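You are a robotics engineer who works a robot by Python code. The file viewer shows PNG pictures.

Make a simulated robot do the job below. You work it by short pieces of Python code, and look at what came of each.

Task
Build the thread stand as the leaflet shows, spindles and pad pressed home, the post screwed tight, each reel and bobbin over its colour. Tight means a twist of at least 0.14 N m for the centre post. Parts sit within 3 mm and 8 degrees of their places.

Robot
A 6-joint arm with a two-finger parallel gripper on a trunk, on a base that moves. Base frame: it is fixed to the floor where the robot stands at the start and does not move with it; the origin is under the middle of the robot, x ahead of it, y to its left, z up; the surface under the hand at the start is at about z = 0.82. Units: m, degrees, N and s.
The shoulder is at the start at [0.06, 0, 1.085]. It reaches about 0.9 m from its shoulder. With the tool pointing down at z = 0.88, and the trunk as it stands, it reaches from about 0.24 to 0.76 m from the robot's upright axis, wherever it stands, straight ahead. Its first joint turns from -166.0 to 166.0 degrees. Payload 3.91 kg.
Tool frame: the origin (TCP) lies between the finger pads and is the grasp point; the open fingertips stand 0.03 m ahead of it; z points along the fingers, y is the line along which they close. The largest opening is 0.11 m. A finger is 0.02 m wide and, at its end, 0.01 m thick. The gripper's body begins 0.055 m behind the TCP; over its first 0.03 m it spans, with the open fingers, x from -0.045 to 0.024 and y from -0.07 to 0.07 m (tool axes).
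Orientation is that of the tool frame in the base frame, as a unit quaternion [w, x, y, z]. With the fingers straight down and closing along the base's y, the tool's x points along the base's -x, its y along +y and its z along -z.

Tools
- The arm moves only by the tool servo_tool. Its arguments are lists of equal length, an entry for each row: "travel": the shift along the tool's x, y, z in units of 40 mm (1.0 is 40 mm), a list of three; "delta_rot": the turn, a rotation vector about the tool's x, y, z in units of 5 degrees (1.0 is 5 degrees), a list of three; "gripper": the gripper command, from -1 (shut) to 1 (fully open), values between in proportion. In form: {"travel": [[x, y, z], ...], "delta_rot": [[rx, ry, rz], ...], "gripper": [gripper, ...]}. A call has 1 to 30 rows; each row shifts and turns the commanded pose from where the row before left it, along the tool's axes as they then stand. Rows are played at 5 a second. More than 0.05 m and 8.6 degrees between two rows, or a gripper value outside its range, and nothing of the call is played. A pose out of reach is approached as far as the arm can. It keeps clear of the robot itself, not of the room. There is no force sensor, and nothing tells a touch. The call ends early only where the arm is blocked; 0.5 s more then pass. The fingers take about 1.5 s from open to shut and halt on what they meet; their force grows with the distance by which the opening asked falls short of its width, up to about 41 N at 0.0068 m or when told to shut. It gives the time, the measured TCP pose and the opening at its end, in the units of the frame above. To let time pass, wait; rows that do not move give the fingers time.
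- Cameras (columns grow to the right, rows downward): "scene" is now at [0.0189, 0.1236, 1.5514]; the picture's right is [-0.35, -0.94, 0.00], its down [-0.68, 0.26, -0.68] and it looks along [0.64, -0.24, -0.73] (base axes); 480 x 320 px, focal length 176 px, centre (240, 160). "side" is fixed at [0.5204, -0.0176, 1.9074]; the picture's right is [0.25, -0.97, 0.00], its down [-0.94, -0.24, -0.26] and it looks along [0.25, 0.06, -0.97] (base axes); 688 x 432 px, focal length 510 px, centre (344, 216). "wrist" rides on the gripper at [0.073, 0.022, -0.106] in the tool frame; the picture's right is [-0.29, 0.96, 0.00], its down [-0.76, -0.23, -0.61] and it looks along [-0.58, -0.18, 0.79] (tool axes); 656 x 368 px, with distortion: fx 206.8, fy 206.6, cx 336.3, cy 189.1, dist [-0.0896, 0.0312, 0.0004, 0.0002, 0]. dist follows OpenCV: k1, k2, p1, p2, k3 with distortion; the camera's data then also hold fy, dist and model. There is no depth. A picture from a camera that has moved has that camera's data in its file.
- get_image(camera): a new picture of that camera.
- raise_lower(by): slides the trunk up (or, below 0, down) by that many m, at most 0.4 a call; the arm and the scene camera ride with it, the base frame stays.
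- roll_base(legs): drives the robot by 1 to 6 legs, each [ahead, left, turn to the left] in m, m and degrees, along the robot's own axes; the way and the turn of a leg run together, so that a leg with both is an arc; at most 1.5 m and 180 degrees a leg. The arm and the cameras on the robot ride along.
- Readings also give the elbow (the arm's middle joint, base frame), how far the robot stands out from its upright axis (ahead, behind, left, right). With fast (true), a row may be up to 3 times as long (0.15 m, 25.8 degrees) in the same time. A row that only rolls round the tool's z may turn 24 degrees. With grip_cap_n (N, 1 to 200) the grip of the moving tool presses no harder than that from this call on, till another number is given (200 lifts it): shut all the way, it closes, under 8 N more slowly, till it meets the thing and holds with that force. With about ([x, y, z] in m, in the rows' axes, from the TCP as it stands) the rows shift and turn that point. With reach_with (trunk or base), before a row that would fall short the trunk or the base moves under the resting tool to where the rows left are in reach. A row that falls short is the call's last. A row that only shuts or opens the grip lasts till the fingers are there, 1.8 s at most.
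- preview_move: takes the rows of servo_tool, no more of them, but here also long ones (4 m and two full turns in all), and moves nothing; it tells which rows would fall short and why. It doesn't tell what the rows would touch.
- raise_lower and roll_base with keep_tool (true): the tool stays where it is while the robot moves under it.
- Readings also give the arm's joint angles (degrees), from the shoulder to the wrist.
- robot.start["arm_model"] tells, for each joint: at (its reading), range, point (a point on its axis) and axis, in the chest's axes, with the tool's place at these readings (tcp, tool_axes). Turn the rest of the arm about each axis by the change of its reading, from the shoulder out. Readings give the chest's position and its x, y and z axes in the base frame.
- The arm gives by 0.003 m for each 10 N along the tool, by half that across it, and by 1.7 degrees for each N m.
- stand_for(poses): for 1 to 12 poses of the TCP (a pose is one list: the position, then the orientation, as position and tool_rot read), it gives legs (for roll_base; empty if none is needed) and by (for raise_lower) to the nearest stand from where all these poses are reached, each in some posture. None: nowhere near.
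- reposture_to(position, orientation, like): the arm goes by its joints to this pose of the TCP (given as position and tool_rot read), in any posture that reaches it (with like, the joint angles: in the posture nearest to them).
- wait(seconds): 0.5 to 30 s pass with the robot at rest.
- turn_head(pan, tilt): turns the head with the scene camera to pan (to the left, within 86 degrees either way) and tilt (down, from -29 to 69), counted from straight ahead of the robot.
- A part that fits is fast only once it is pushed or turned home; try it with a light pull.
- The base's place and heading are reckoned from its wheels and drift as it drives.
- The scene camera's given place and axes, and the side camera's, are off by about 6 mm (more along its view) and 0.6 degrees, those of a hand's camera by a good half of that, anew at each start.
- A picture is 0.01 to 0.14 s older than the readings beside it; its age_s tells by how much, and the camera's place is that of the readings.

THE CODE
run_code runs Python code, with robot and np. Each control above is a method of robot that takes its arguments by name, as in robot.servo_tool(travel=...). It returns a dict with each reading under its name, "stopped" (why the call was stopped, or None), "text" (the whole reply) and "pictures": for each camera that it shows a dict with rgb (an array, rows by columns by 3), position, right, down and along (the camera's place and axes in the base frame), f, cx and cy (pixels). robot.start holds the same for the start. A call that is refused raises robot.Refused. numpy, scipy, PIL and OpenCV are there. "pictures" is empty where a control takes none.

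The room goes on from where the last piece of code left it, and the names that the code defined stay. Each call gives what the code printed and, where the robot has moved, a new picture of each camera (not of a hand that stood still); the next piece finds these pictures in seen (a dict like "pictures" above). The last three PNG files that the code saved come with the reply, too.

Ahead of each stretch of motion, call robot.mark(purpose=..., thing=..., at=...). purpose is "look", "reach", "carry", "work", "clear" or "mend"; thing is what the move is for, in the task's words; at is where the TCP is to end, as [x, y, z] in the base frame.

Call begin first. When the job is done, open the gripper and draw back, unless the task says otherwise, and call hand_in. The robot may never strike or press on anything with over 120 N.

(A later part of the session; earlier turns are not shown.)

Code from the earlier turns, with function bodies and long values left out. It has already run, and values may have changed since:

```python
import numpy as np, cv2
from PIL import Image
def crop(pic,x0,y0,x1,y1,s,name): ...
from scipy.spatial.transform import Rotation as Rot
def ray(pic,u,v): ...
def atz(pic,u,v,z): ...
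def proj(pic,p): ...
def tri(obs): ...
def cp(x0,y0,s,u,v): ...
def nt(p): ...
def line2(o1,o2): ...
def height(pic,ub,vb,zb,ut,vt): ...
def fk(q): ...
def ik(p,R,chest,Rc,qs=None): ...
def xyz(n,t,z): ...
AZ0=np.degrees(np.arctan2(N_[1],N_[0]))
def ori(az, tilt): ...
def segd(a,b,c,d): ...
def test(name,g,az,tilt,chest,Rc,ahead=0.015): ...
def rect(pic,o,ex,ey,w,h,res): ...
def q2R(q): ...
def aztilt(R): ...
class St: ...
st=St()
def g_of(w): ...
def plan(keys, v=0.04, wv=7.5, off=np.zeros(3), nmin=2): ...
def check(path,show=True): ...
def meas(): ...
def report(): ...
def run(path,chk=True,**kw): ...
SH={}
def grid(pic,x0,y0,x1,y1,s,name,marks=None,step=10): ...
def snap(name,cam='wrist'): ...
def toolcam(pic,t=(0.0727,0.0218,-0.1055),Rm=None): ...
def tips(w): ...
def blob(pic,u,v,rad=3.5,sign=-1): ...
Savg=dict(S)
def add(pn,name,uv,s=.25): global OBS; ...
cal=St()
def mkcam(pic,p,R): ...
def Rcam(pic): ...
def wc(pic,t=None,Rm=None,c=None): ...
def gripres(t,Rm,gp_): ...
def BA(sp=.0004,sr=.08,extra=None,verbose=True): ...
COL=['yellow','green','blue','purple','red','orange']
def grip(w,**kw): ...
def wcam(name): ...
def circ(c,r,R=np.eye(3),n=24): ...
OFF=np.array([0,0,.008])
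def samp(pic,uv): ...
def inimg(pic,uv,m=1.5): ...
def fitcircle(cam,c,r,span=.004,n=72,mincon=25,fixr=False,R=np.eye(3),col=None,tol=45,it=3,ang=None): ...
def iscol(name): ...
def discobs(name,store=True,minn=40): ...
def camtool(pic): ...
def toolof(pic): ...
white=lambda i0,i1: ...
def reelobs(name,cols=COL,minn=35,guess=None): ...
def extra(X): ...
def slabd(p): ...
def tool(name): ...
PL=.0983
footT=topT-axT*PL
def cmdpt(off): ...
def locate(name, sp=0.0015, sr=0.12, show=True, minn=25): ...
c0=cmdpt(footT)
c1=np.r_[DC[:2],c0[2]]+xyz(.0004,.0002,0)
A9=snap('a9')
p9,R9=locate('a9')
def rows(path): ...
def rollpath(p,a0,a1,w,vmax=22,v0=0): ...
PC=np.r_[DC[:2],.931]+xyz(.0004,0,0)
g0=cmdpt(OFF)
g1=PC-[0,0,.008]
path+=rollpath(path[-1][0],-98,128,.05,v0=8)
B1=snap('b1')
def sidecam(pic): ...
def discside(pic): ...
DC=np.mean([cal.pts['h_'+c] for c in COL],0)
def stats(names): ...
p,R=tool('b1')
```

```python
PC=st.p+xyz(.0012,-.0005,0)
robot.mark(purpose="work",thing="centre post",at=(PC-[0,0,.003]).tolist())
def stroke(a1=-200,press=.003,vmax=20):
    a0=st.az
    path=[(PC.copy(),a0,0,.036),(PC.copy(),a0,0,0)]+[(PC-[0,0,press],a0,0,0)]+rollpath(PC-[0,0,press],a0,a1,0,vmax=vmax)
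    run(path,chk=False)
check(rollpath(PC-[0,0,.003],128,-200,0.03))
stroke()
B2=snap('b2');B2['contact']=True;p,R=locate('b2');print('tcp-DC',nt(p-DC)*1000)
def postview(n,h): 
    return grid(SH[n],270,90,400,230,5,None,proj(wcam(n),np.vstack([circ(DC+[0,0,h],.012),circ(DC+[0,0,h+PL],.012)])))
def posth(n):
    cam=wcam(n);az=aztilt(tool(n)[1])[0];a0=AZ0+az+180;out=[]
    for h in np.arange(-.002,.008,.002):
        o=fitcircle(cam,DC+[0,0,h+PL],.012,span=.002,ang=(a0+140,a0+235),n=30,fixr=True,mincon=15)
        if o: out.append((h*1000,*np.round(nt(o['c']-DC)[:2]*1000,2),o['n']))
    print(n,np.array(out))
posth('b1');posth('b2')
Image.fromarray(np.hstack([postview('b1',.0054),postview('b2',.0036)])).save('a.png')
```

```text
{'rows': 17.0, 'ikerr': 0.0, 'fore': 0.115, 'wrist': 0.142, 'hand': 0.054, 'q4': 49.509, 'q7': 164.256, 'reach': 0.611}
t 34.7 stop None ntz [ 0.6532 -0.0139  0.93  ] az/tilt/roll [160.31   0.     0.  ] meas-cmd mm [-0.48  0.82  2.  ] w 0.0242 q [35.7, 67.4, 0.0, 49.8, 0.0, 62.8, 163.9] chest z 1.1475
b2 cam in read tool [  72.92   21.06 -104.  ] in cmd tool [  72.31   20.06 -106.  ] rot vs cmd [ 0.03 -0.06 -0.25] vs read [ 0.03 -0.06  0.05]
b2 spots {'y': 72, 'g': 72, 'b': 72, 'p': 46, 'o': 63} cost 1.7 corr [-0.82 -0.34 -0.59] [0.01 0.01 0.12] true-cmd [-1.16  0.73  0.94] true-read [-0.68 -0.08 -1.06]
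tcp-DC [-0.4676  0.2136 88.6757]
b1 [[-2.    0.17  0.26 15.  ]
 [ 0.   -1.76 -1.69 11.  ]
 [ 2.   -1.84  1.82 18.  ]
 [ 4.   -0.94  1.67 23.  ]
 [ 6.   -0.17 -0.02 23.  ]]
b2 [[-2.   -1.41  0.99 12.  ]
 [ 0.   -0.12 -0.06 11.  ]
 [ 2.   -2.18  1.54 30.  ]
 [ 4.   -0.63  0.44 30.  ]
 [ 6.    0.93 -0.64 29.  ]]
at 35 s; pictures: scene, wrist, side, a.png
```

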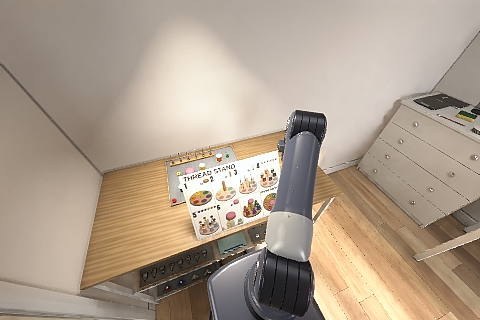

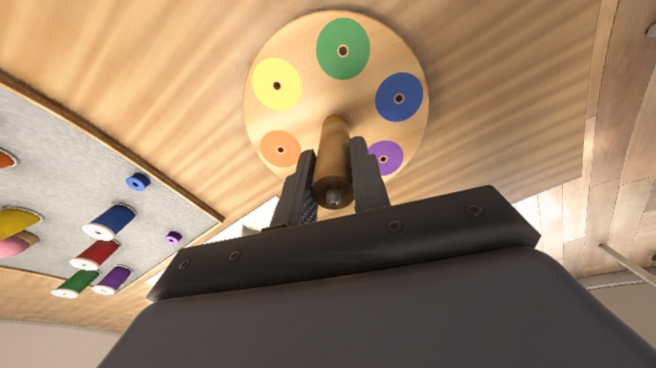

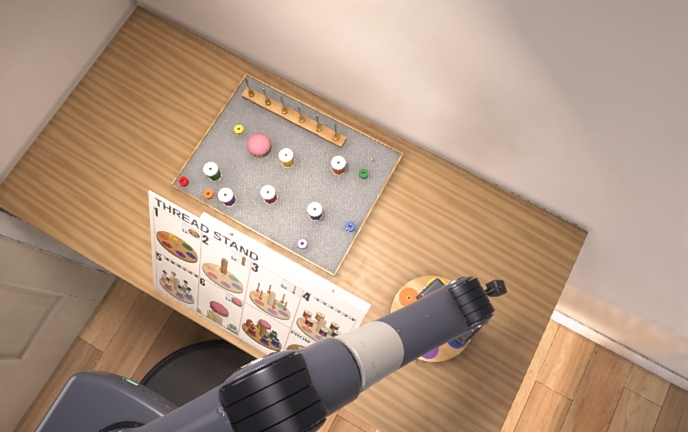

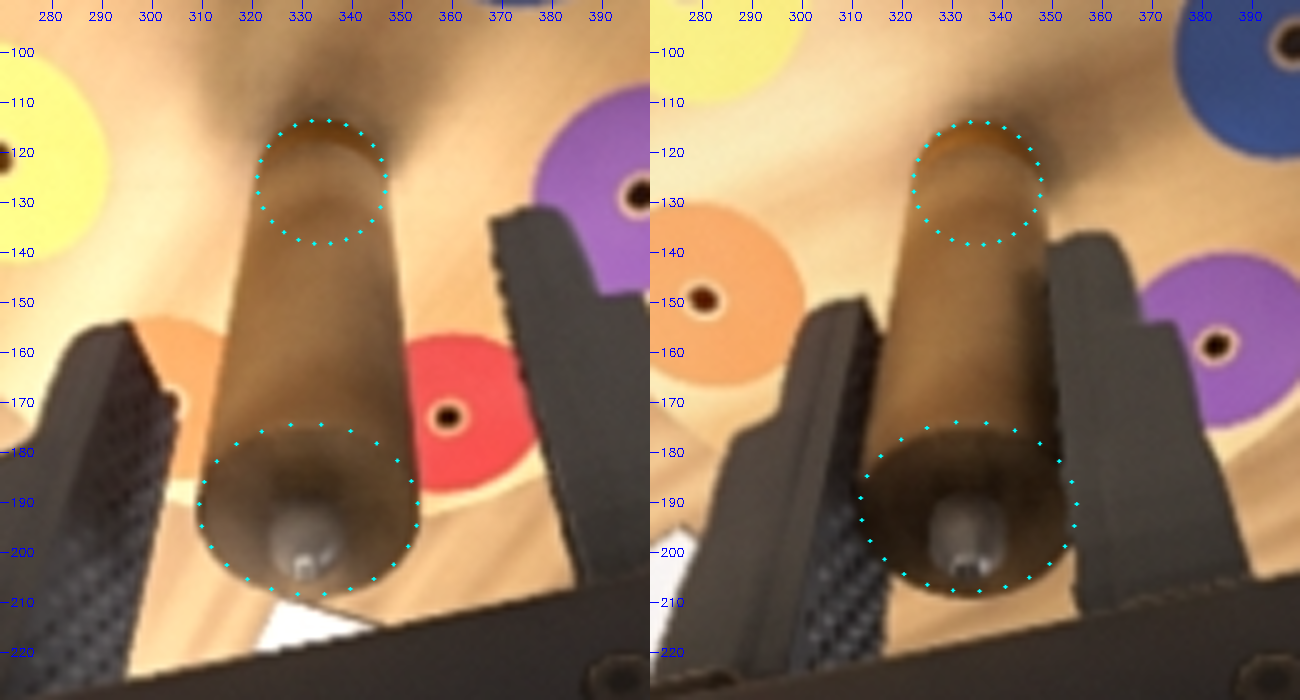

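```python
def unwind():
    a0=st.az
    run([(PC.copy(),a0,0,.046)]+[(PC.copy(),a0,0,.046)]+rollpath(PC,a0,128,.046),chk=False)
def stroke(a1=-200,press=.003,vmax=20,**kw):
    a0=st.az
    path=[(PC.copy(),a0,0,0)]+[(PC-[0,0,press],a0,0,0)]+rollpath(PC-[0,0,press],a0,a1,0,vmax=vmax)
    run(path,chk=False,**kw)
def cycle(a1=-200,press=.003,**kw):
    a0=st.az;p0=st.p.copy()
    un=rollpath(PC,a0,128,.046);un[-1]=(*un[-1][:3],.036)
    run([(p0,a0,0,.046),(PC.copy(),a0,0,.046)]+un,chk=False)
    stroke(a1,press,**kw)
robot.mark(purpose="work",thing="centre post",at=(PC-[0,0,.003]).tolist())
cycle()
B3=snap('b3');B3['contact']=True;p,R=locate('b3');print('tcp-DC',nt(p-DC)*1000)
posth('b3')
Image.fromarray(np.hstack([postview('b2',.0048),postview('b3',.0035)])).save('a.png')
```

```text
t 39.6 stop None ntz [ 0.6534 -0.0145  0.9294] az/tilt/roll [128.21   0.25   0.03] meas-cmd mm [-0.3   0.14 -1.6 ] w 0.0362 q [35.8, 67.4, 0.0, 49.6, 0.1, 63.2, -164.1] chest z 1.1475
t 44.9 stop None ntz [ 0.6535 -0.0145  0.9286] az/tilt/roll [160.09  -0.11  -0.03] meas-cmd mm [-0.21  0.16  0.6 ] w 0.0242 q [35.7, 67.4, 0.0, 49.9, 0.1, 62.6, 164.0] chest z 1.1475
b3 cam in read tool [  73.32   21.24 -105.07] in cmd tool [  72.9    21.11 -105.8 ] rot vs cmd [ 0.06  0.07 -0.14] vs read [ 0.03 -0.04 -0.06]
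b3 spots {'y': 72, 'g': 72, 'b': 72, 'p': 47, 'o': 47} cost 1.3 corr [-0.86  0.35  0.29] [0.01 0.01 0.11] true-cmd [-0.84  0.62  0.77] true-read [-0.64  0.46  0.17]
tcp-DC [-0.1553  0.104  88.5138]
b3 [[-2.    0.02 -0.29 11.  ]
 [ 0.   -0.06 -1.08  7.  ]
 [ 2.   -1.39  0.92 30.  ]
 [ 4.    0.15 -0.15 29.  ]
 [ 6.    1.7  -1.23 28.  ]]
at 45 s; pictures: scene, wrist, side, a.png
```

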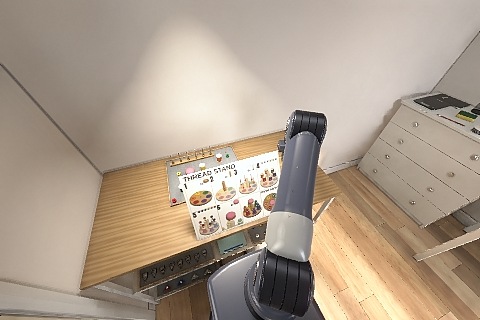

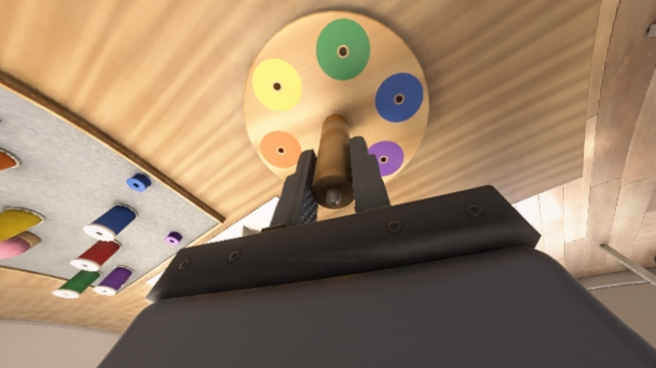

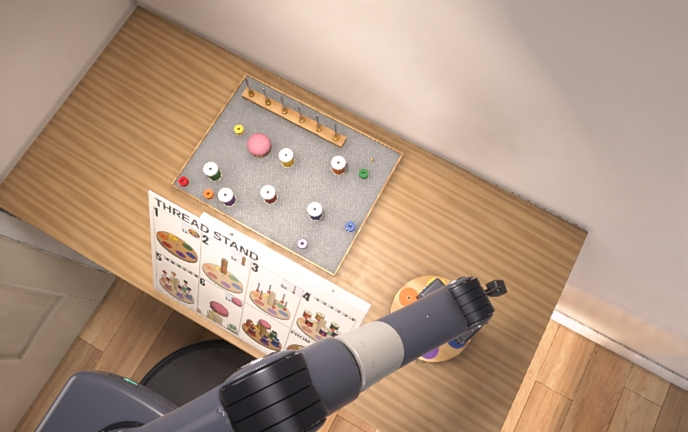

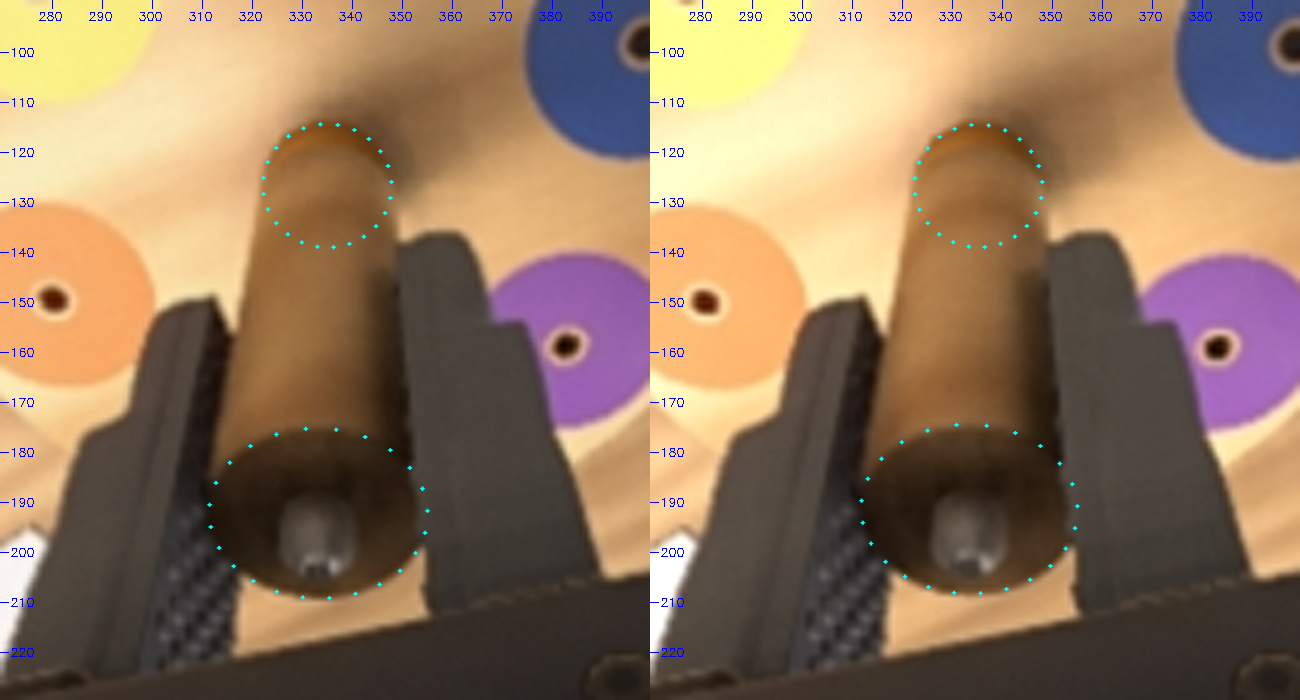

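```python
cycle()
B4=snap('b4');B4['contact']=True;p,R=locate('b4');print('tcp-DC',nt(p-DC)*1000)
posth('b4')
def footh(n):
    cam=wcam(n);az=aztilt(tool(n)[1])[0];a0=AZ0+az+180;out=[]
    for h in (0,.002,.004):
        o=fitcircle(cam,DC+[0,0,h],.012,span=.002,ang=(a0-80,a0+60),n=30,fixr=True,mincon=15)
        if o: out.append((h*1000,*np.round(nt(o['c']-DC)[:2]*1000,2),o['n']))
    print(n,'foot',np.array(out).tolist())
for n in('b2','b3','b4'):footh(n)
Image.fromarray(np.hstack([grid(SH[n],310,100,360,150,9,None) for n in('b2','b3','b4')])).save('a.png')
```

```text
t 49.7 stop None ntz [ 0.6526 -0.0154  0.9306] az/tilt/roll [128.31   0.13   0.22] meas-cmd mm [-1.12 -0.69 -0.4 ] w 0.0363 q [35.7, 67.3, 0.0, 49.8, -0.1, 63.0, -164.0] chest z 1.1475
t 54.9 stop None ntz [ 0.6532 -0.0141  0.9295] az/tilt/roll [160.56  -0.11  -0.03] meas-cmd mm [-0.52  0.6   1.5 ] w 0.0242 q [35.7, 67.3, 0.0, 50.0, 0.0, 62.5, 163.7] chest z 1.1475
b4 cam in read tool [  74.03   21.01 -104.27] in cmd tool [  73.33   19.97 -105.9 ] rot vs cmd [-0.02  0.04 -0.57] vs read [-0.05 -0.07 -0.01]
b4 spots {'y': 72, 'g': 72, 'b': 72, 'p': 46, 'o': 47} cost 1.3 corr [-1.03 -0.03 -0.76] [0.01 0.01 0.11] true-cmd [-1.1   0.65  0.35] true-read [-0.58  0.05 -1.15]
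tcp-DC [-0.4124  0.1283 88.0895]
b4 [[-2.    0.05 -0.8  19.  ]
 [ 0.   -1.96  1.43 30.  ]
 [ 2.   -0.43  0.38 30.  ]
 [ 4.    1.1  -0.68 28.  ]
 [ 6.   -0.12  0.32  6.  ]]
b2 foot [[0.0, -0.45, 0.44, 30.0], [2.0, 0.02, 0.06, 30.0], [4.0, 0.49, -0.33, 30.0]]
b3 foot [[0.0, -0.21, 0.23, 30.0], [2.0, 0.27, -0.15, 30.0], [4.0, 0.74, -0.52, 30.0]]
b4 foot [[0.0, 0.03, 0.01, 30.0], [2.0, 0.5, -0.36, 30.0], [4.0, 0.96, -0.74, 30.0]]
at 55 s; pictures: scene, wrist, side, a.png
```

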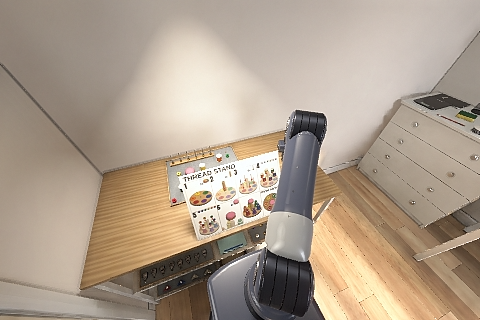

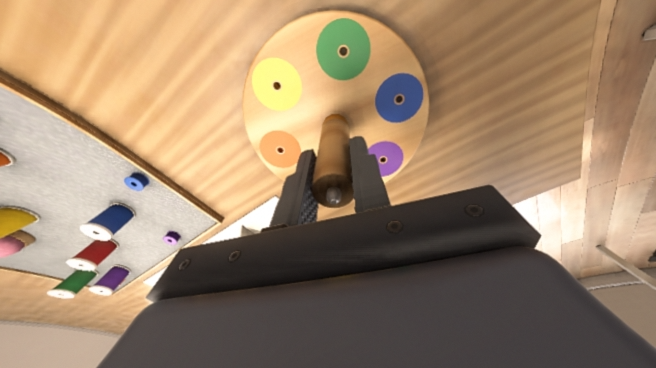

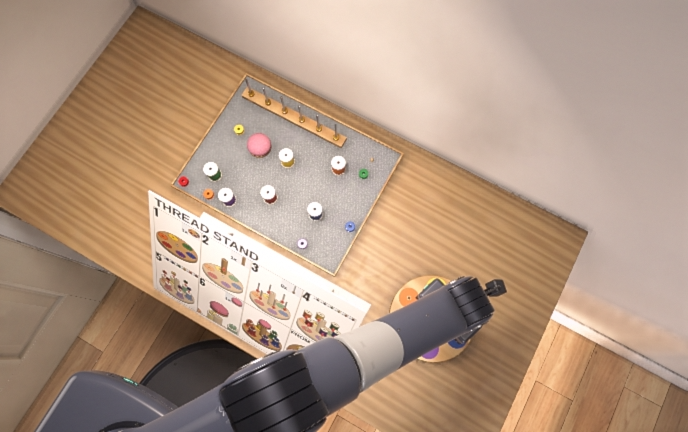

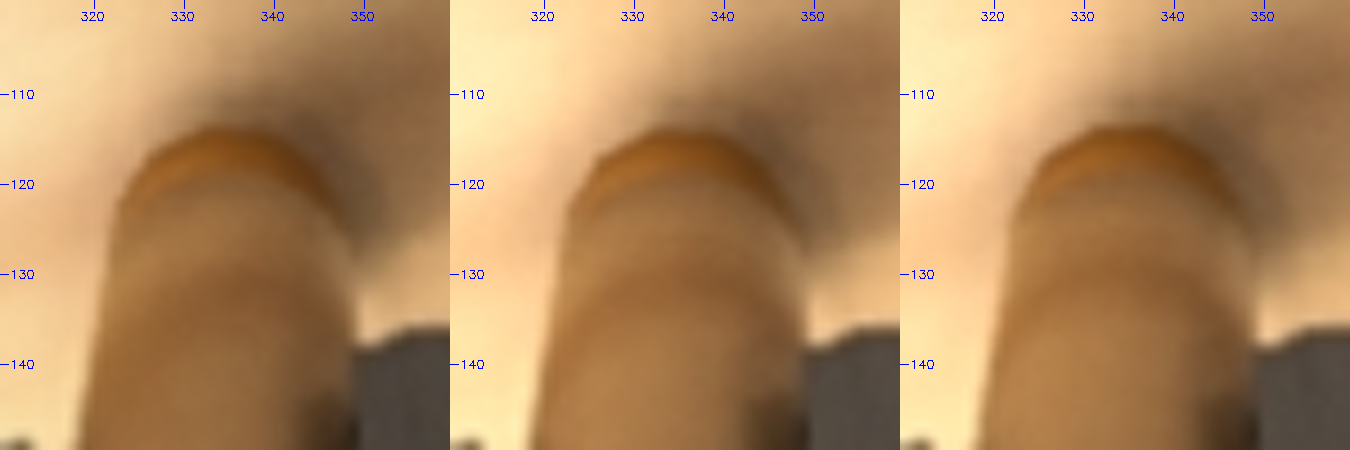

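```python
def yaw(n): return aztilt(tool(n)[1])[0]
run([(st.p.copy(),st.az,0,.046)],chk=False)
snap('b5');locate('b5');print('yaw b2..b5',[round(yaw(n),3) for n in('b2','b3','b4','b5')])
un=rollpath(PC,st.az,128,.046);un[-1]=(*un[-1][:3],.036)
run([(PC.copy(),st.az,0,.046)]+un,chk=False)
snap('b6');locate('b6');posth('b6');footh('b6')
stroke(a1=68,press=.0035,vmax=12)
snap('b7')['contact']=True;locate('b7');posth('b7');footh('b7');print('yaw',yaw('b6'),yaw('b7'))
discside(robot.get_image(camera='side')['pictures']['side'])
Image.fromarray(np.hstack([grid(SH[n],295,100,370,220,8,None) for n in('b6','b7')])).save('a.png')
```

```text
t 55.4 stop None ntz [ 0.6523 -0.0133  0.9257] az/tilt/roll [160.2    0.11   0.03] meas-cmd mm [-1.35  1.42 -2.3 ] w 0.0462 q [35.7, 67.5, 0.0, 50.0, 0.0, 62.6, 164.0] chest z 1.1474
b5 cam in read tool [  72.36   22.7  -106.73] in cmd tool [  70.88   21.52 -104.3 ] rot vs cmd [ 0.01 -0.17 -0.1 ] vs read [ 0.05 -0.06  0.1 ]
b5 spots {'y': 72, 'g': 72, 'b': 72, 'p': 37, 'o': 57} cost 1.9 corr [-0.83 -0.17  0.1 ] [ 0.01 -0.    0.1 ] true-cmd [-1.97  0.64 -1.38] true-read [-0.62 -0.78  0.92]
yaw b2..b5 [np.float64(160.395), np.float64(160.226), np.float64(160.669), np.float64(160.227)]
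t 59.9 stop None ntz [ 0.6536 -0.0139  0.9299] az/tilt/roll [128.37   0.29   0.19] meas-cmd mm [-0.06  0.82 -1.1 ] w 0.0361 q [35.6, 67.3, 0.0, 49.7, -0.2, 63.2, -164.0] chest z 1.1475
b6 cam in read tool [  71.9    23.27 -106.09] in cmd tool [  71.9   22.  -104.7] rot vs cmd [-0.21 -0.29 -0.32] vs read [-0.02 -0.    0.05]
b6 spots {'y': 72, 'g': 71, 'b': 72, 'p': 72} cost 0.8 corr [-0.77  0.88 -0.16] [0.01 0.   0.08] true-cmd [-1.27  1.34 -1.  ] true-read [-1.21  0.52  0.1 ]
b6 [[-2.   -1.41 -0.27 15.  ]
 [ 0.   -1.11  2.02 30.  ]
 [ 2.   -0.33  0.41 30.  ]
 [ 4.    0.43 -1.26 30.  ]
 [ 6.    2.05  3.38  9.  ]]
b6 foot [[0.0, 0.29, 0.08, 29.0], [2.0, 0.46, -0.5, 29.0], [4.0, 0.64, -1.08, 29.0]]
t 62.8 stop None ntz [ 0.6538 -0.0143  0.9293] az/tilt/roll [68.23  0.1  -0.05] meas-cmd mm [0.06 0.34 1.8 ] w 0.0246 q [35.7, 67.4, 0.0, 49.8, 0.1, 62.9, -104.1] chest z 1.1474
b7 cam in read tool [  71.84   22.21 -105.75] in cmd tool [  71.78   22.08 -107.4 ] rot vs cmd [ 0.   -0.18 -0.25] vs read [-0.05 -0.07 -0.01]
b7 spots {'g': 55, 'b': 72, 'p': 72, 'r': 54} cost 0.7 corr [-0.36  0.52 -0.35] [ 0.01  0.   -0.  ] true-cmd [-0.34  1.23  1.56] true-read [-0.4   0.9  -0.24]
b7 [[-2.   -1.32  1.06 14.  ]
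 [ 0.    1.18  1.67 28.  ]
 [ 2.    0.1   0.18 27.  ]
 [ 4.   -1.04 -1.28 28.  ]
 [ 6.   -0.74  1.43 10.  ]]
b7 foot [[0.0, 0.12, -0.11, 27.0], [2.0, -0.24, -0.63, 27.0], [4.0, -0.6, -1.13, 28.0]]
yaw 128.3836511298813 68.23466093385323
yellow [0.02 0.47 0.  ] 72 37
orange [-0.1  -0.11  0.  ] 72 49
at 63 s; pictures: scene, wrist, side, a.png
```

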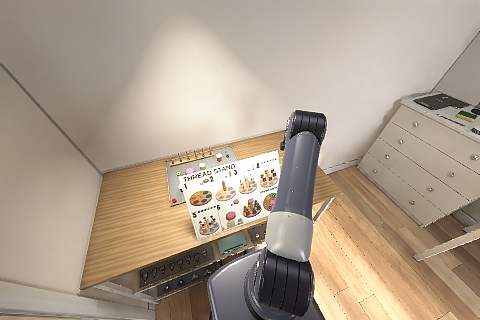

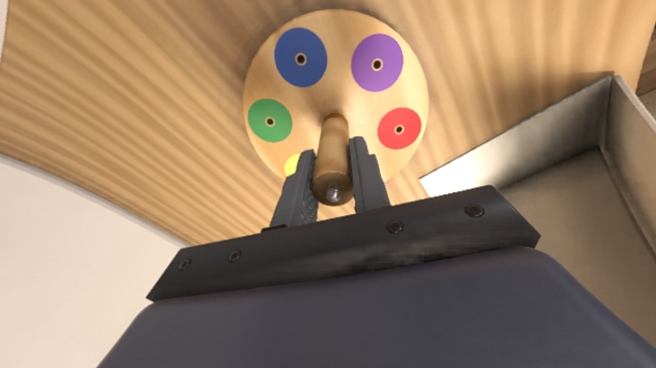

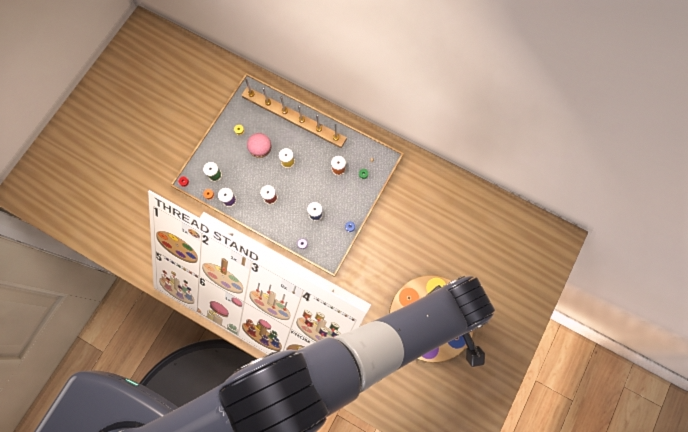

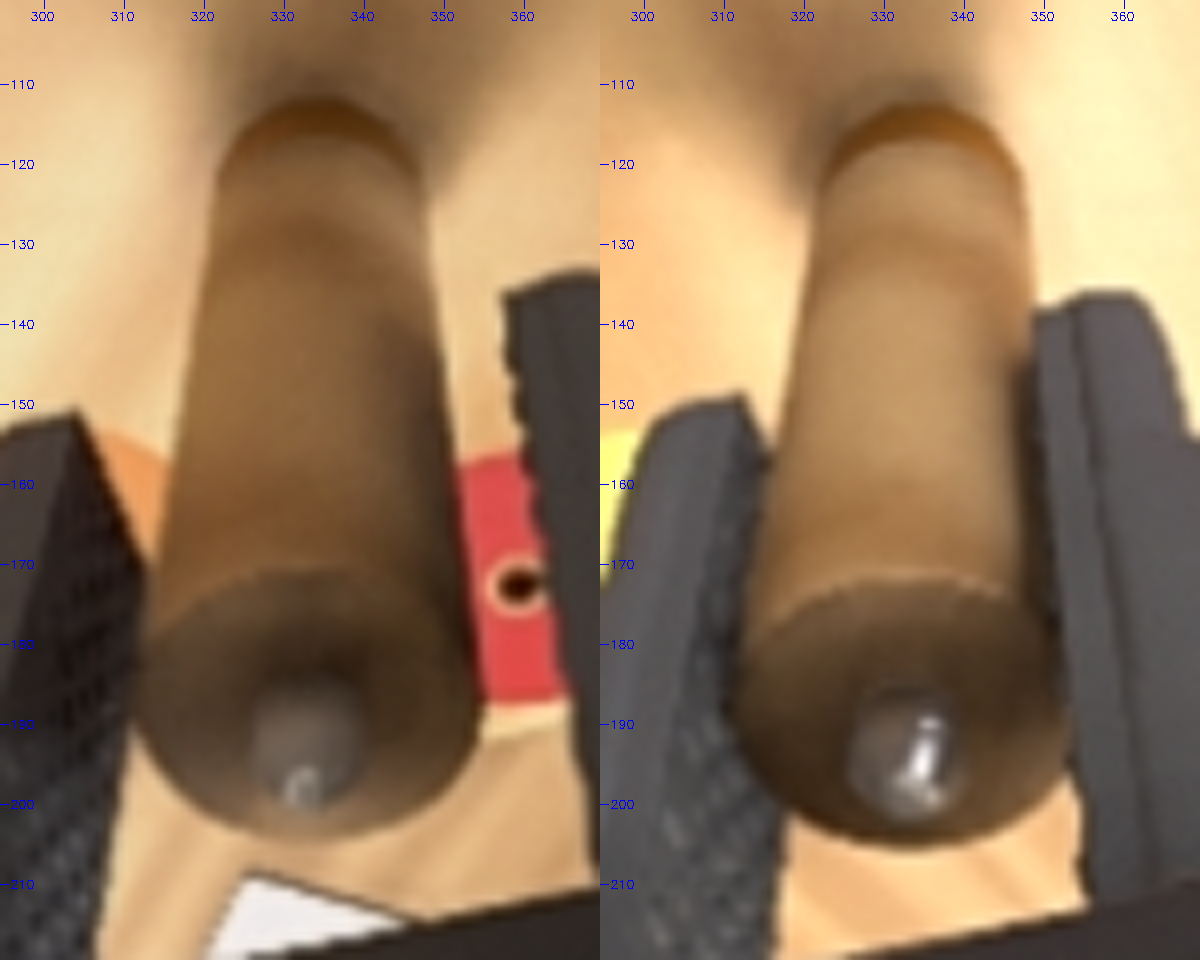

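```python
def unwrap(n,h):
    cam=wcam(n);p,R=tool(n);az=aztilt(R)[0];a0=np.radians(AZ0+az+180-17)
    A,Zz=np.meshgrid(a0+np.radians(np.arange(-70,70.1,1)),np.arange(0.0,.1,.0004))
    Pp=np.stack([DC[0]+.012*np.cos(A),DC[1]+.012*np.sin(A),DC[2]+h+Zz],-1)
    I=samp(cam,proj(cam,Pp.reshape(-1,3)).reshape(*A.shape,2)).mean(2);I=np.log(I+1)
    I=I-cv2.GaussianBlur(I,(0,0),sigmaX=1,sigmaY=25);I=cv2.GaussianBlur(I,(0,0),2)
    return cv2.resize(np.clip(128+I*1300,0,255).astype(np.uint8),None,fx=1.7,fy=3)
run(rollpath(st.p,st.az,-66,0,vmax=15),chk=False)
snap('b8')['contact']=True;locate('b8');posth('b8');footh('b8');print('yaw lag',yaw('b8')-st.az)
discside(robot.get_image(camera='side')['pictures']['side'])
Image.fromarray(np.hstack([unwrap(n,h) for n,h in [('b1',.0061),('b2',.0048),('b4',.0026),('b6',.0026),('b7',.0022),('b8',.0018)]])).save('a.png')
```

```text
t 65.3 stop None ntz [ 0.6534 -0.0138  0.9284] az/tilt/roll [-65.64   0.07  -0.09] meas-cmd mm [-0.28  0.87  0.9 ] w 0.0246 q [35.7, 67.4, 0.0, 49.7, 0.0, 62.7, 29.8] chest z 1.1475
b8 cam in read tool [  71.26   22.86 -106.03] in cmd tool [  72.44   22.66 -106.8 ] rot vs cmd [ 0.01 -0.16 -0.48] vs read [-0.07 -0.09 -0.11]
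b8 spots {'y': 72, 'p': 72, 'r': 72, 'o': 72} cost 1.3 corr [-0.82 -0.72 -0.04] [-0.01 -0.05 -0.02] true-cmd [-0.47 -0.17  1.07] true-read [-0.19 -1.04  0.17]
b8 [[-2.    2.81 -0.4   9.  ]
 [ 0.    0.18 -1.62 30.  ]
 [ 2.   -0.12  0.21 30.  ]
 [ 4.   -0.41  2.03 29.  ]]
b8 foot [[0.0, -0.16, 0.11, 28.0], [2.0, -0.21, 0.71, 28.0], [4.0, -0.26, 1.3, 28.0]]
yaw lag 0.4017784602018537
at 65 s; pictures: scene, wrist, side, a.png
```

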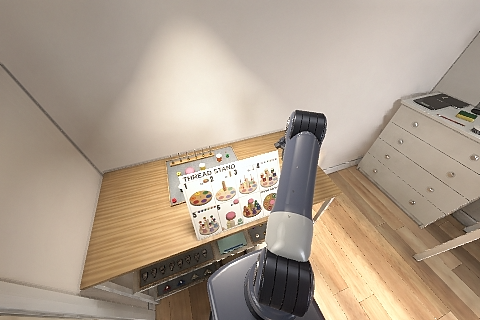

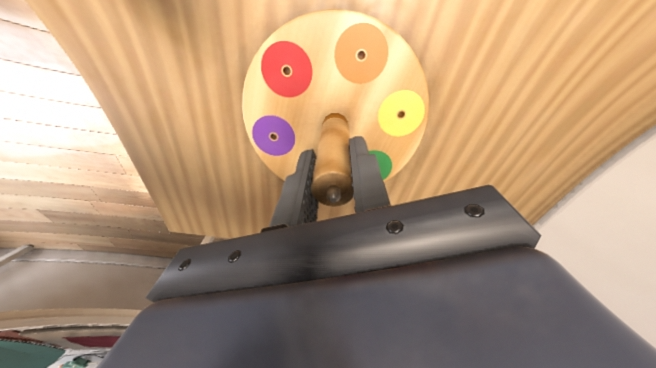

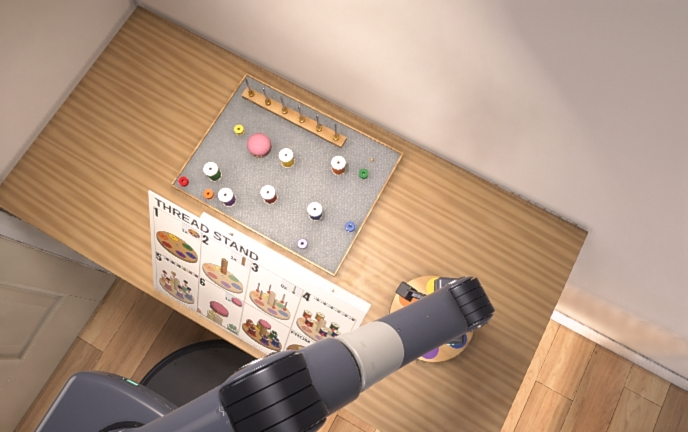

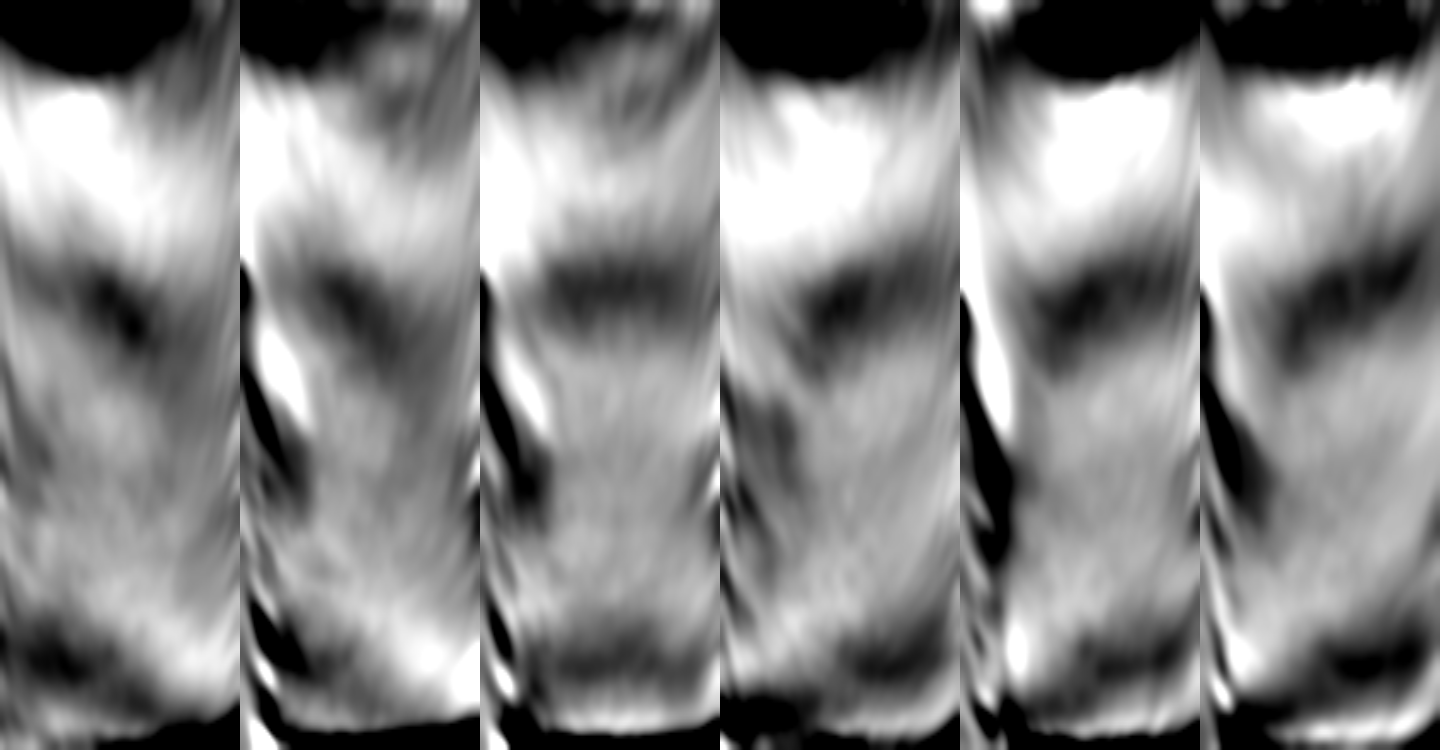

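```python
run(rollpath(st.p,st.az,-200,0,vmax=15),chk=False)
snap('b9')['contact']=True;locate('b9');posth('b9');footh('b9');print('yaw lag',(yaw('b9')-st.az+180)%360-180)
discside(robot.get_image(camera='side')['pictures']['side'])
Image.fromarray(np.hstack([unwrap(n,h) for n,h in [('b4',.0026),('b6',.0026),('b7',.0022),('b8',.0018),('b9',.0014)]])).save('a.png')
```

```text
t 67.8 stop None ntz [ 0.6525 -0.0146  0.9277] az/tilt/roll [160.3   -0.14   0.08] meas-cmd mm [-1.22  0.11  0.2 ] w 0.0245 q [35.7, 67.4, 0.0, 50.0, 0.0, 62.5, 163.9] chest z 1.1475
b9 cam in read tool [  72.9    20.42 -104.29] in cmd tool [  71.56   20.21 -104.7 ] rot vs cmd [ 0.08 -0.15 -0.19] vs read [ 0.16 -0.29  0.11]
b9 spots {'y': 72, 'g': 72, 'b': 72, 'p': 46, 'o': 63} cost 2.5 corr [-0.86  0.32 -0.22] [0.02 0.   0.19] true-cmd [-1.97  1.03 -0.28] true-read [-0.75  0.92 -0.48]
b9 [[-2.   -1.8  -2.44  7.  ]
 [ 0.   -1.14  0.85 29.  ]
 [ 2.    0.38 -0.2  27.  ]
 [ 4.    1.89 -1.26 28.  ]
 [ 6.   -1.76 -0.03 19.  ]]
b9 foot [[0.0, 0.19, -0.19, 29.0], [2.0, 0.67, -0.56, 29.0], [4.0, 1.14, -0.92, 29.0]]
yaw lag 0.4429823949665206
orange [-0.06 -0.14  0.  ] 72 43
at 68 s; pictures: scene, wrist, side, a.png
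```

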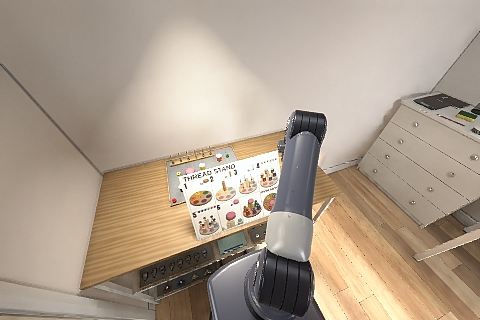

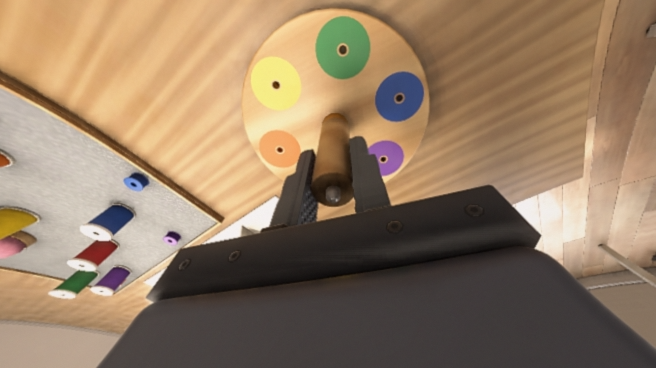

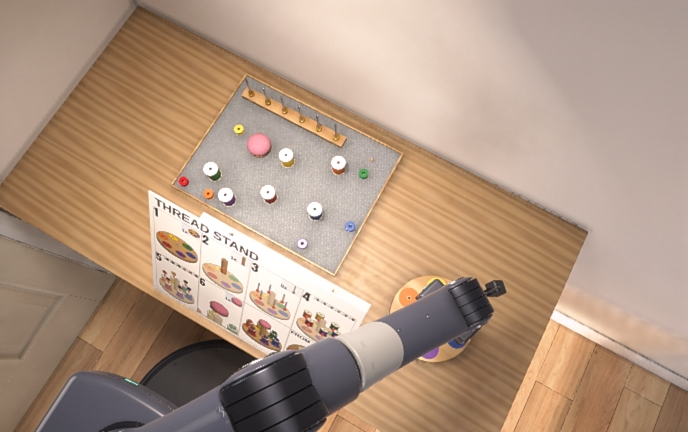

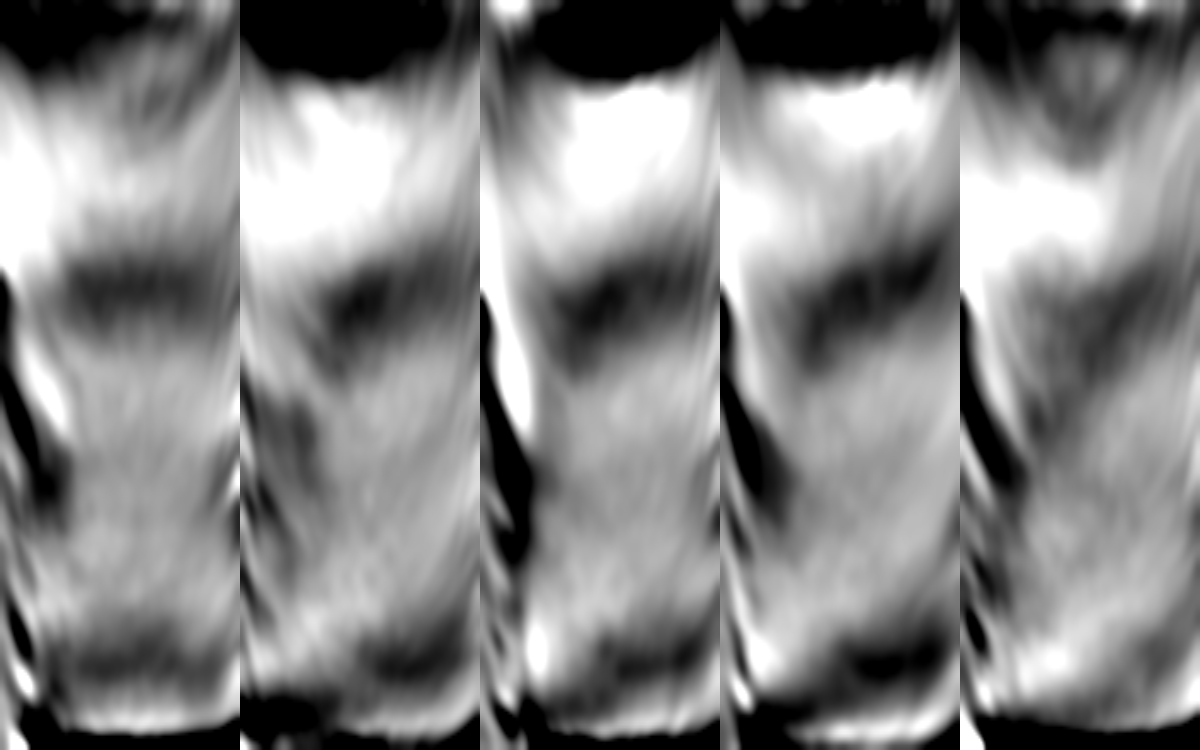

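```python
a0=st.az;p0=st.p.copy()
un=rollpath(PC,a0,-80,.046);un[-1]=(*un[-1][:3],.036)
run([(p0,a0,0,.046),(PC.copy(),a0,0,.046)]+un,chk=False)
snap('b10');locate('b10');posth('b10')
stroke(a1=-200,press=.004,vmax=12,grip_cap_n=25)
snap('b11')['contact']=True;locate('b11');posth('b11');footh('b11');print('yaw lag',(yaw('b11')-st.az+180)%360-180)
discside(robot.get_image(camera='side')['pictures']['side'])
Image.fromarray(np.hstack([unwrap(n,h) for n,h in [('b8',.0018),('b9',.0014),('b10',.0014),('b11',.0014)]])).save('a.png')
Image.fromarray(np.hstack([grid(SH[n],295,100,370,220,8,None) for n in('b9','b11')])).save('b.png')
```

```text
t 70.6 stop None ntz [ 0.6526 -0.0141  0.9295] az/tilt/roll [-79.59   0.01  -0.16] meas-cmd mm [-1.13  0.55 -1.5 ] w 0.0365 q [35.7, 67.2, 0.0, 50.0, 0.0, 62.9, 43.8] chest z 1.1475
b10 cam in read tool [  72.57   22.83 -105.97] in cmd tool [  73.47   21.59 -104.4 ] rot vs cmd [ 0.14  0.01 -0.33] vs read [-0.03  0.01  0.08]
b10 spots {'y': 72, 'p': 57, 'r': 72, 'o': 52} cost 1.7 corr [-0.63 -0.31  0.32] [ 0.01 -0.04 -0.01] true-cmd [-1.26  0.05 -0.82] true-read [-0.13 -0.49  0.68]
b10 [[-2.    1.87 -0.38 11.  ]
 [ 0.   -0.09 -1.42 30.  ]
 [ 2.    0.04  0.38 30.  ]
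 [ 4.    0.15  2.18 30.  ]]
t 74.4 stop None ntz [ 0.6528 -0.0148  0.9259] az/tilt/roll [160.56   0.11   0.03] meas-cmd mm [-0.86 -0.11 -1.1 ] w 0.0242 q [35.7, 67.6, 0.0, 49.8, 0.0, 62.6, 163.7] chest z 1.1474
b11 cam in read tool [  72.6    20.86 -105.33] in cmd tool [  72.23   20.48 -104.1 ] rot vs cmd [ 0.09 -0.26 -0.35] vs read [ 0.12 -0.15  0.21]
b11 spots {'y': 72, 'g': 72, 'b': 72, 'p': 46, 'o': 63} cost 3.0 corr [-0.73  0.45 -0.25] [ 0.01 -0.    0.24] true-cmd [-1.52  0.83 -1.33] true-read [-0.67  0.93 -0.23]
b11 [[-2.   -2.25 -3.99 10.  ]
 [ 0.   -1.09  0.79 28.  ]
 [ 2.    0.47 -0.28 27.  ]
 [ 4.    2.04 -1.36 27.  ]
 [ 6.   -2.35  0.66 17.  ]]
b11 foot [[0.0, 0.25, -0.18, 30.0], [2.0, 0.71, -0.57, 30.0], [4.0, 1.17, -0.96, 30.0]]
yaw lag 0.697900881043438
orange [-0.1  -0.13  0.  ] 72 43
at 74 s; pictures: scene, wrist, side, a.png, b.png
```

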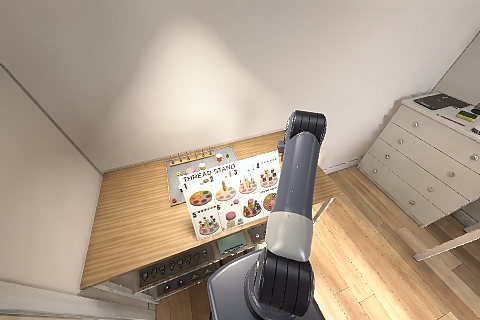

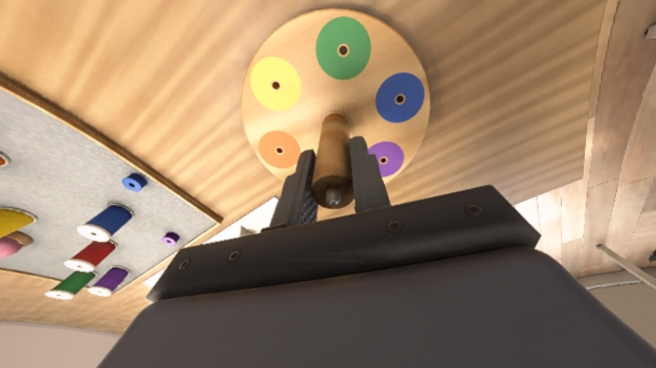

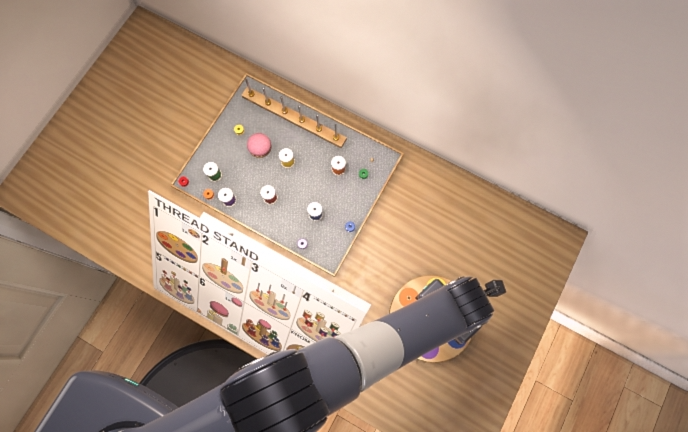

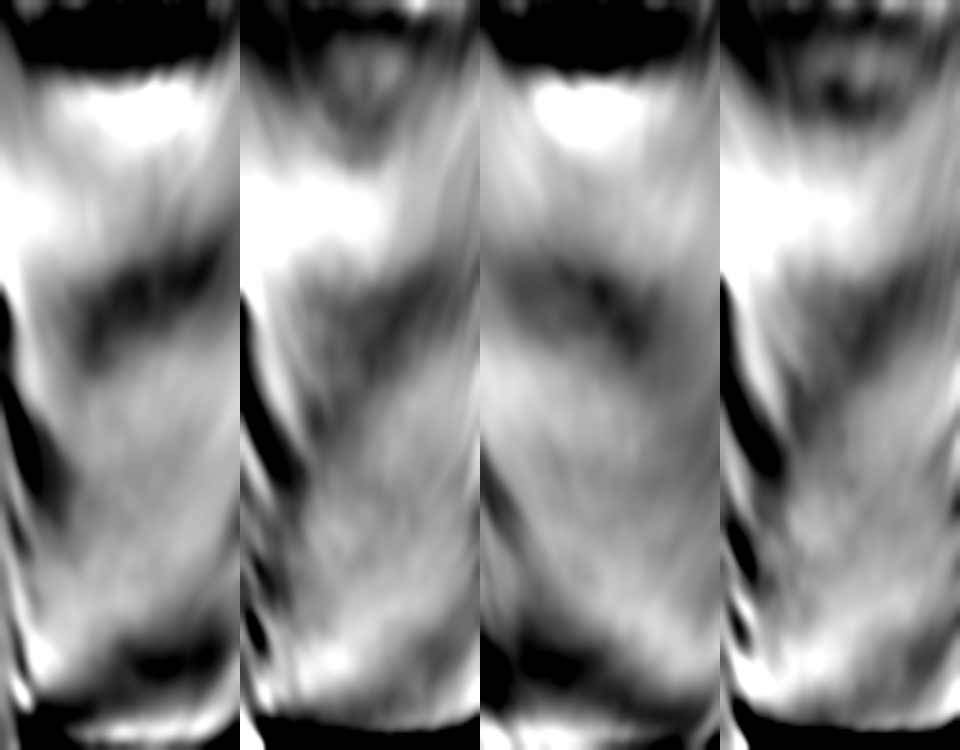

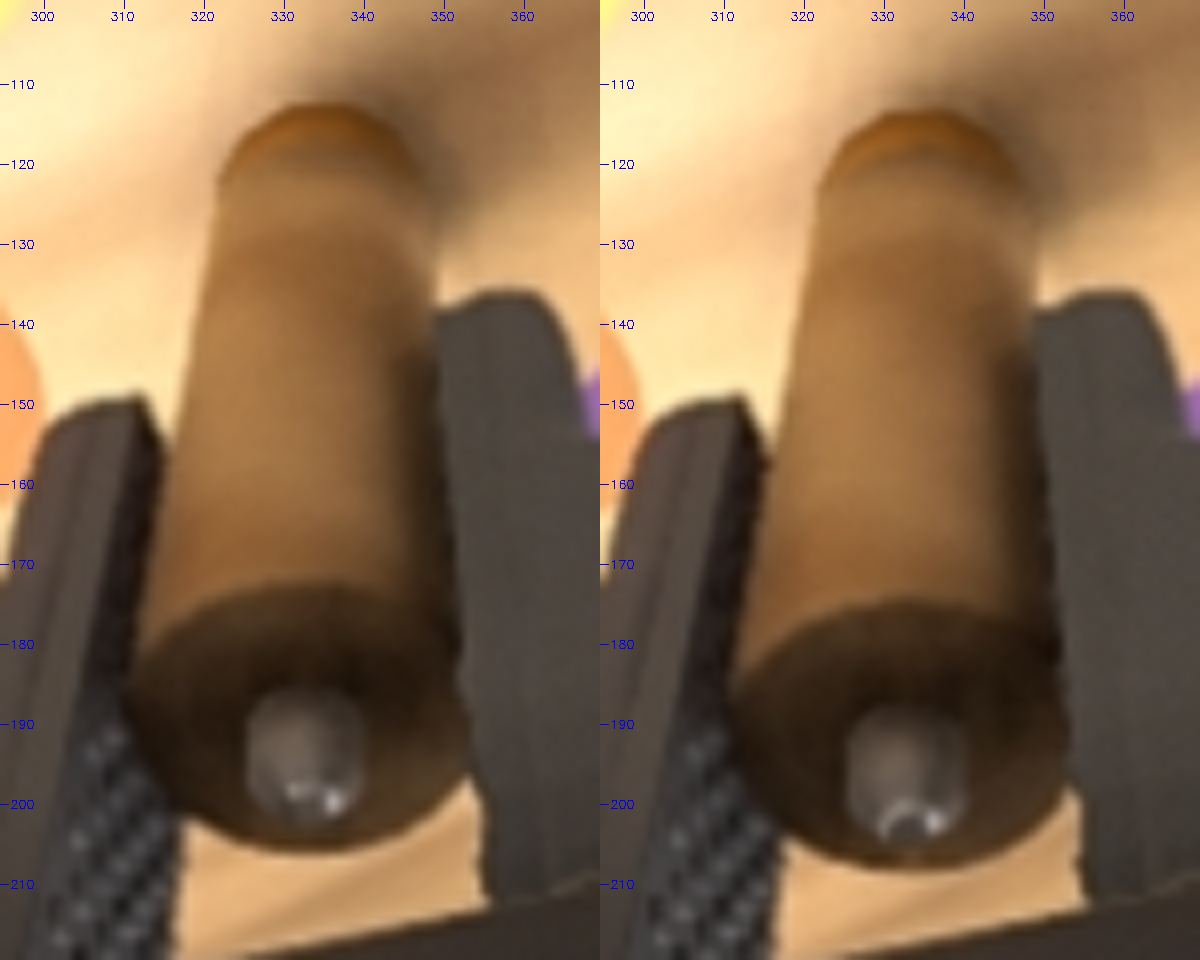

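```python
p0=st.p.copy()
run([(p0-[0,0,d],st.az,0,0) for d in(.002,.0045,.0065,.007)],chk=False)
snap('b12')['contact']=True;locate('b12');posth('b12')
print('hand sank mm',(tool('b11')[0]-tool('b12')[0])[2]*1000)
Image.fromarray(np.hstack([grid(SH[n],295,100,370,220,8,None) for n in('b11','b12')])).save('b.png')
```

```text
t 75.4 stop None ntz [ 0.6528 -0.0148  0.9257] az/tilt/roll [160.31   0.11   0.03] meas-cmd mm [-0.86 -0.11  5.7 ] w 0.0243 q [35.7, 67.9, 0.0, 49.6, 0.0, 62.6, 164.0] chest z 1.1483
b12 cam in read tool [  72.8    20.7  -105.13] in cmd tool [  72.34   20.64 -110.7 ] rot vs cmd [ 0.01 -0.07 -0.31] vs read [ 0.04  0.04 -0.  ]
b12 spots {'y': 72, 'g': 72, 'b': 72, 'p': 46, 'o': 62} cost 1.3 corr [-0.8   0.61 -0.01] [ 0.01 -0.    0.06] true-cmd [-1.47  0.85  5.55] true-read [-0.61  0.96 -0.15]
b12 [[-2.    0.47 -1.07 10.  ]
 [ 0.   -1.02  0.8  28.  ]
 [ 2.    0.52 -0.3  27.  ]
 [ 4.    2.08 -1.38 27.  ]
 [ 6.   -2.21  1.26 18.  ]]
hand sank mm 0.12014739293841892
at 75 s; pictures: scene, wrist, side, b.png
```

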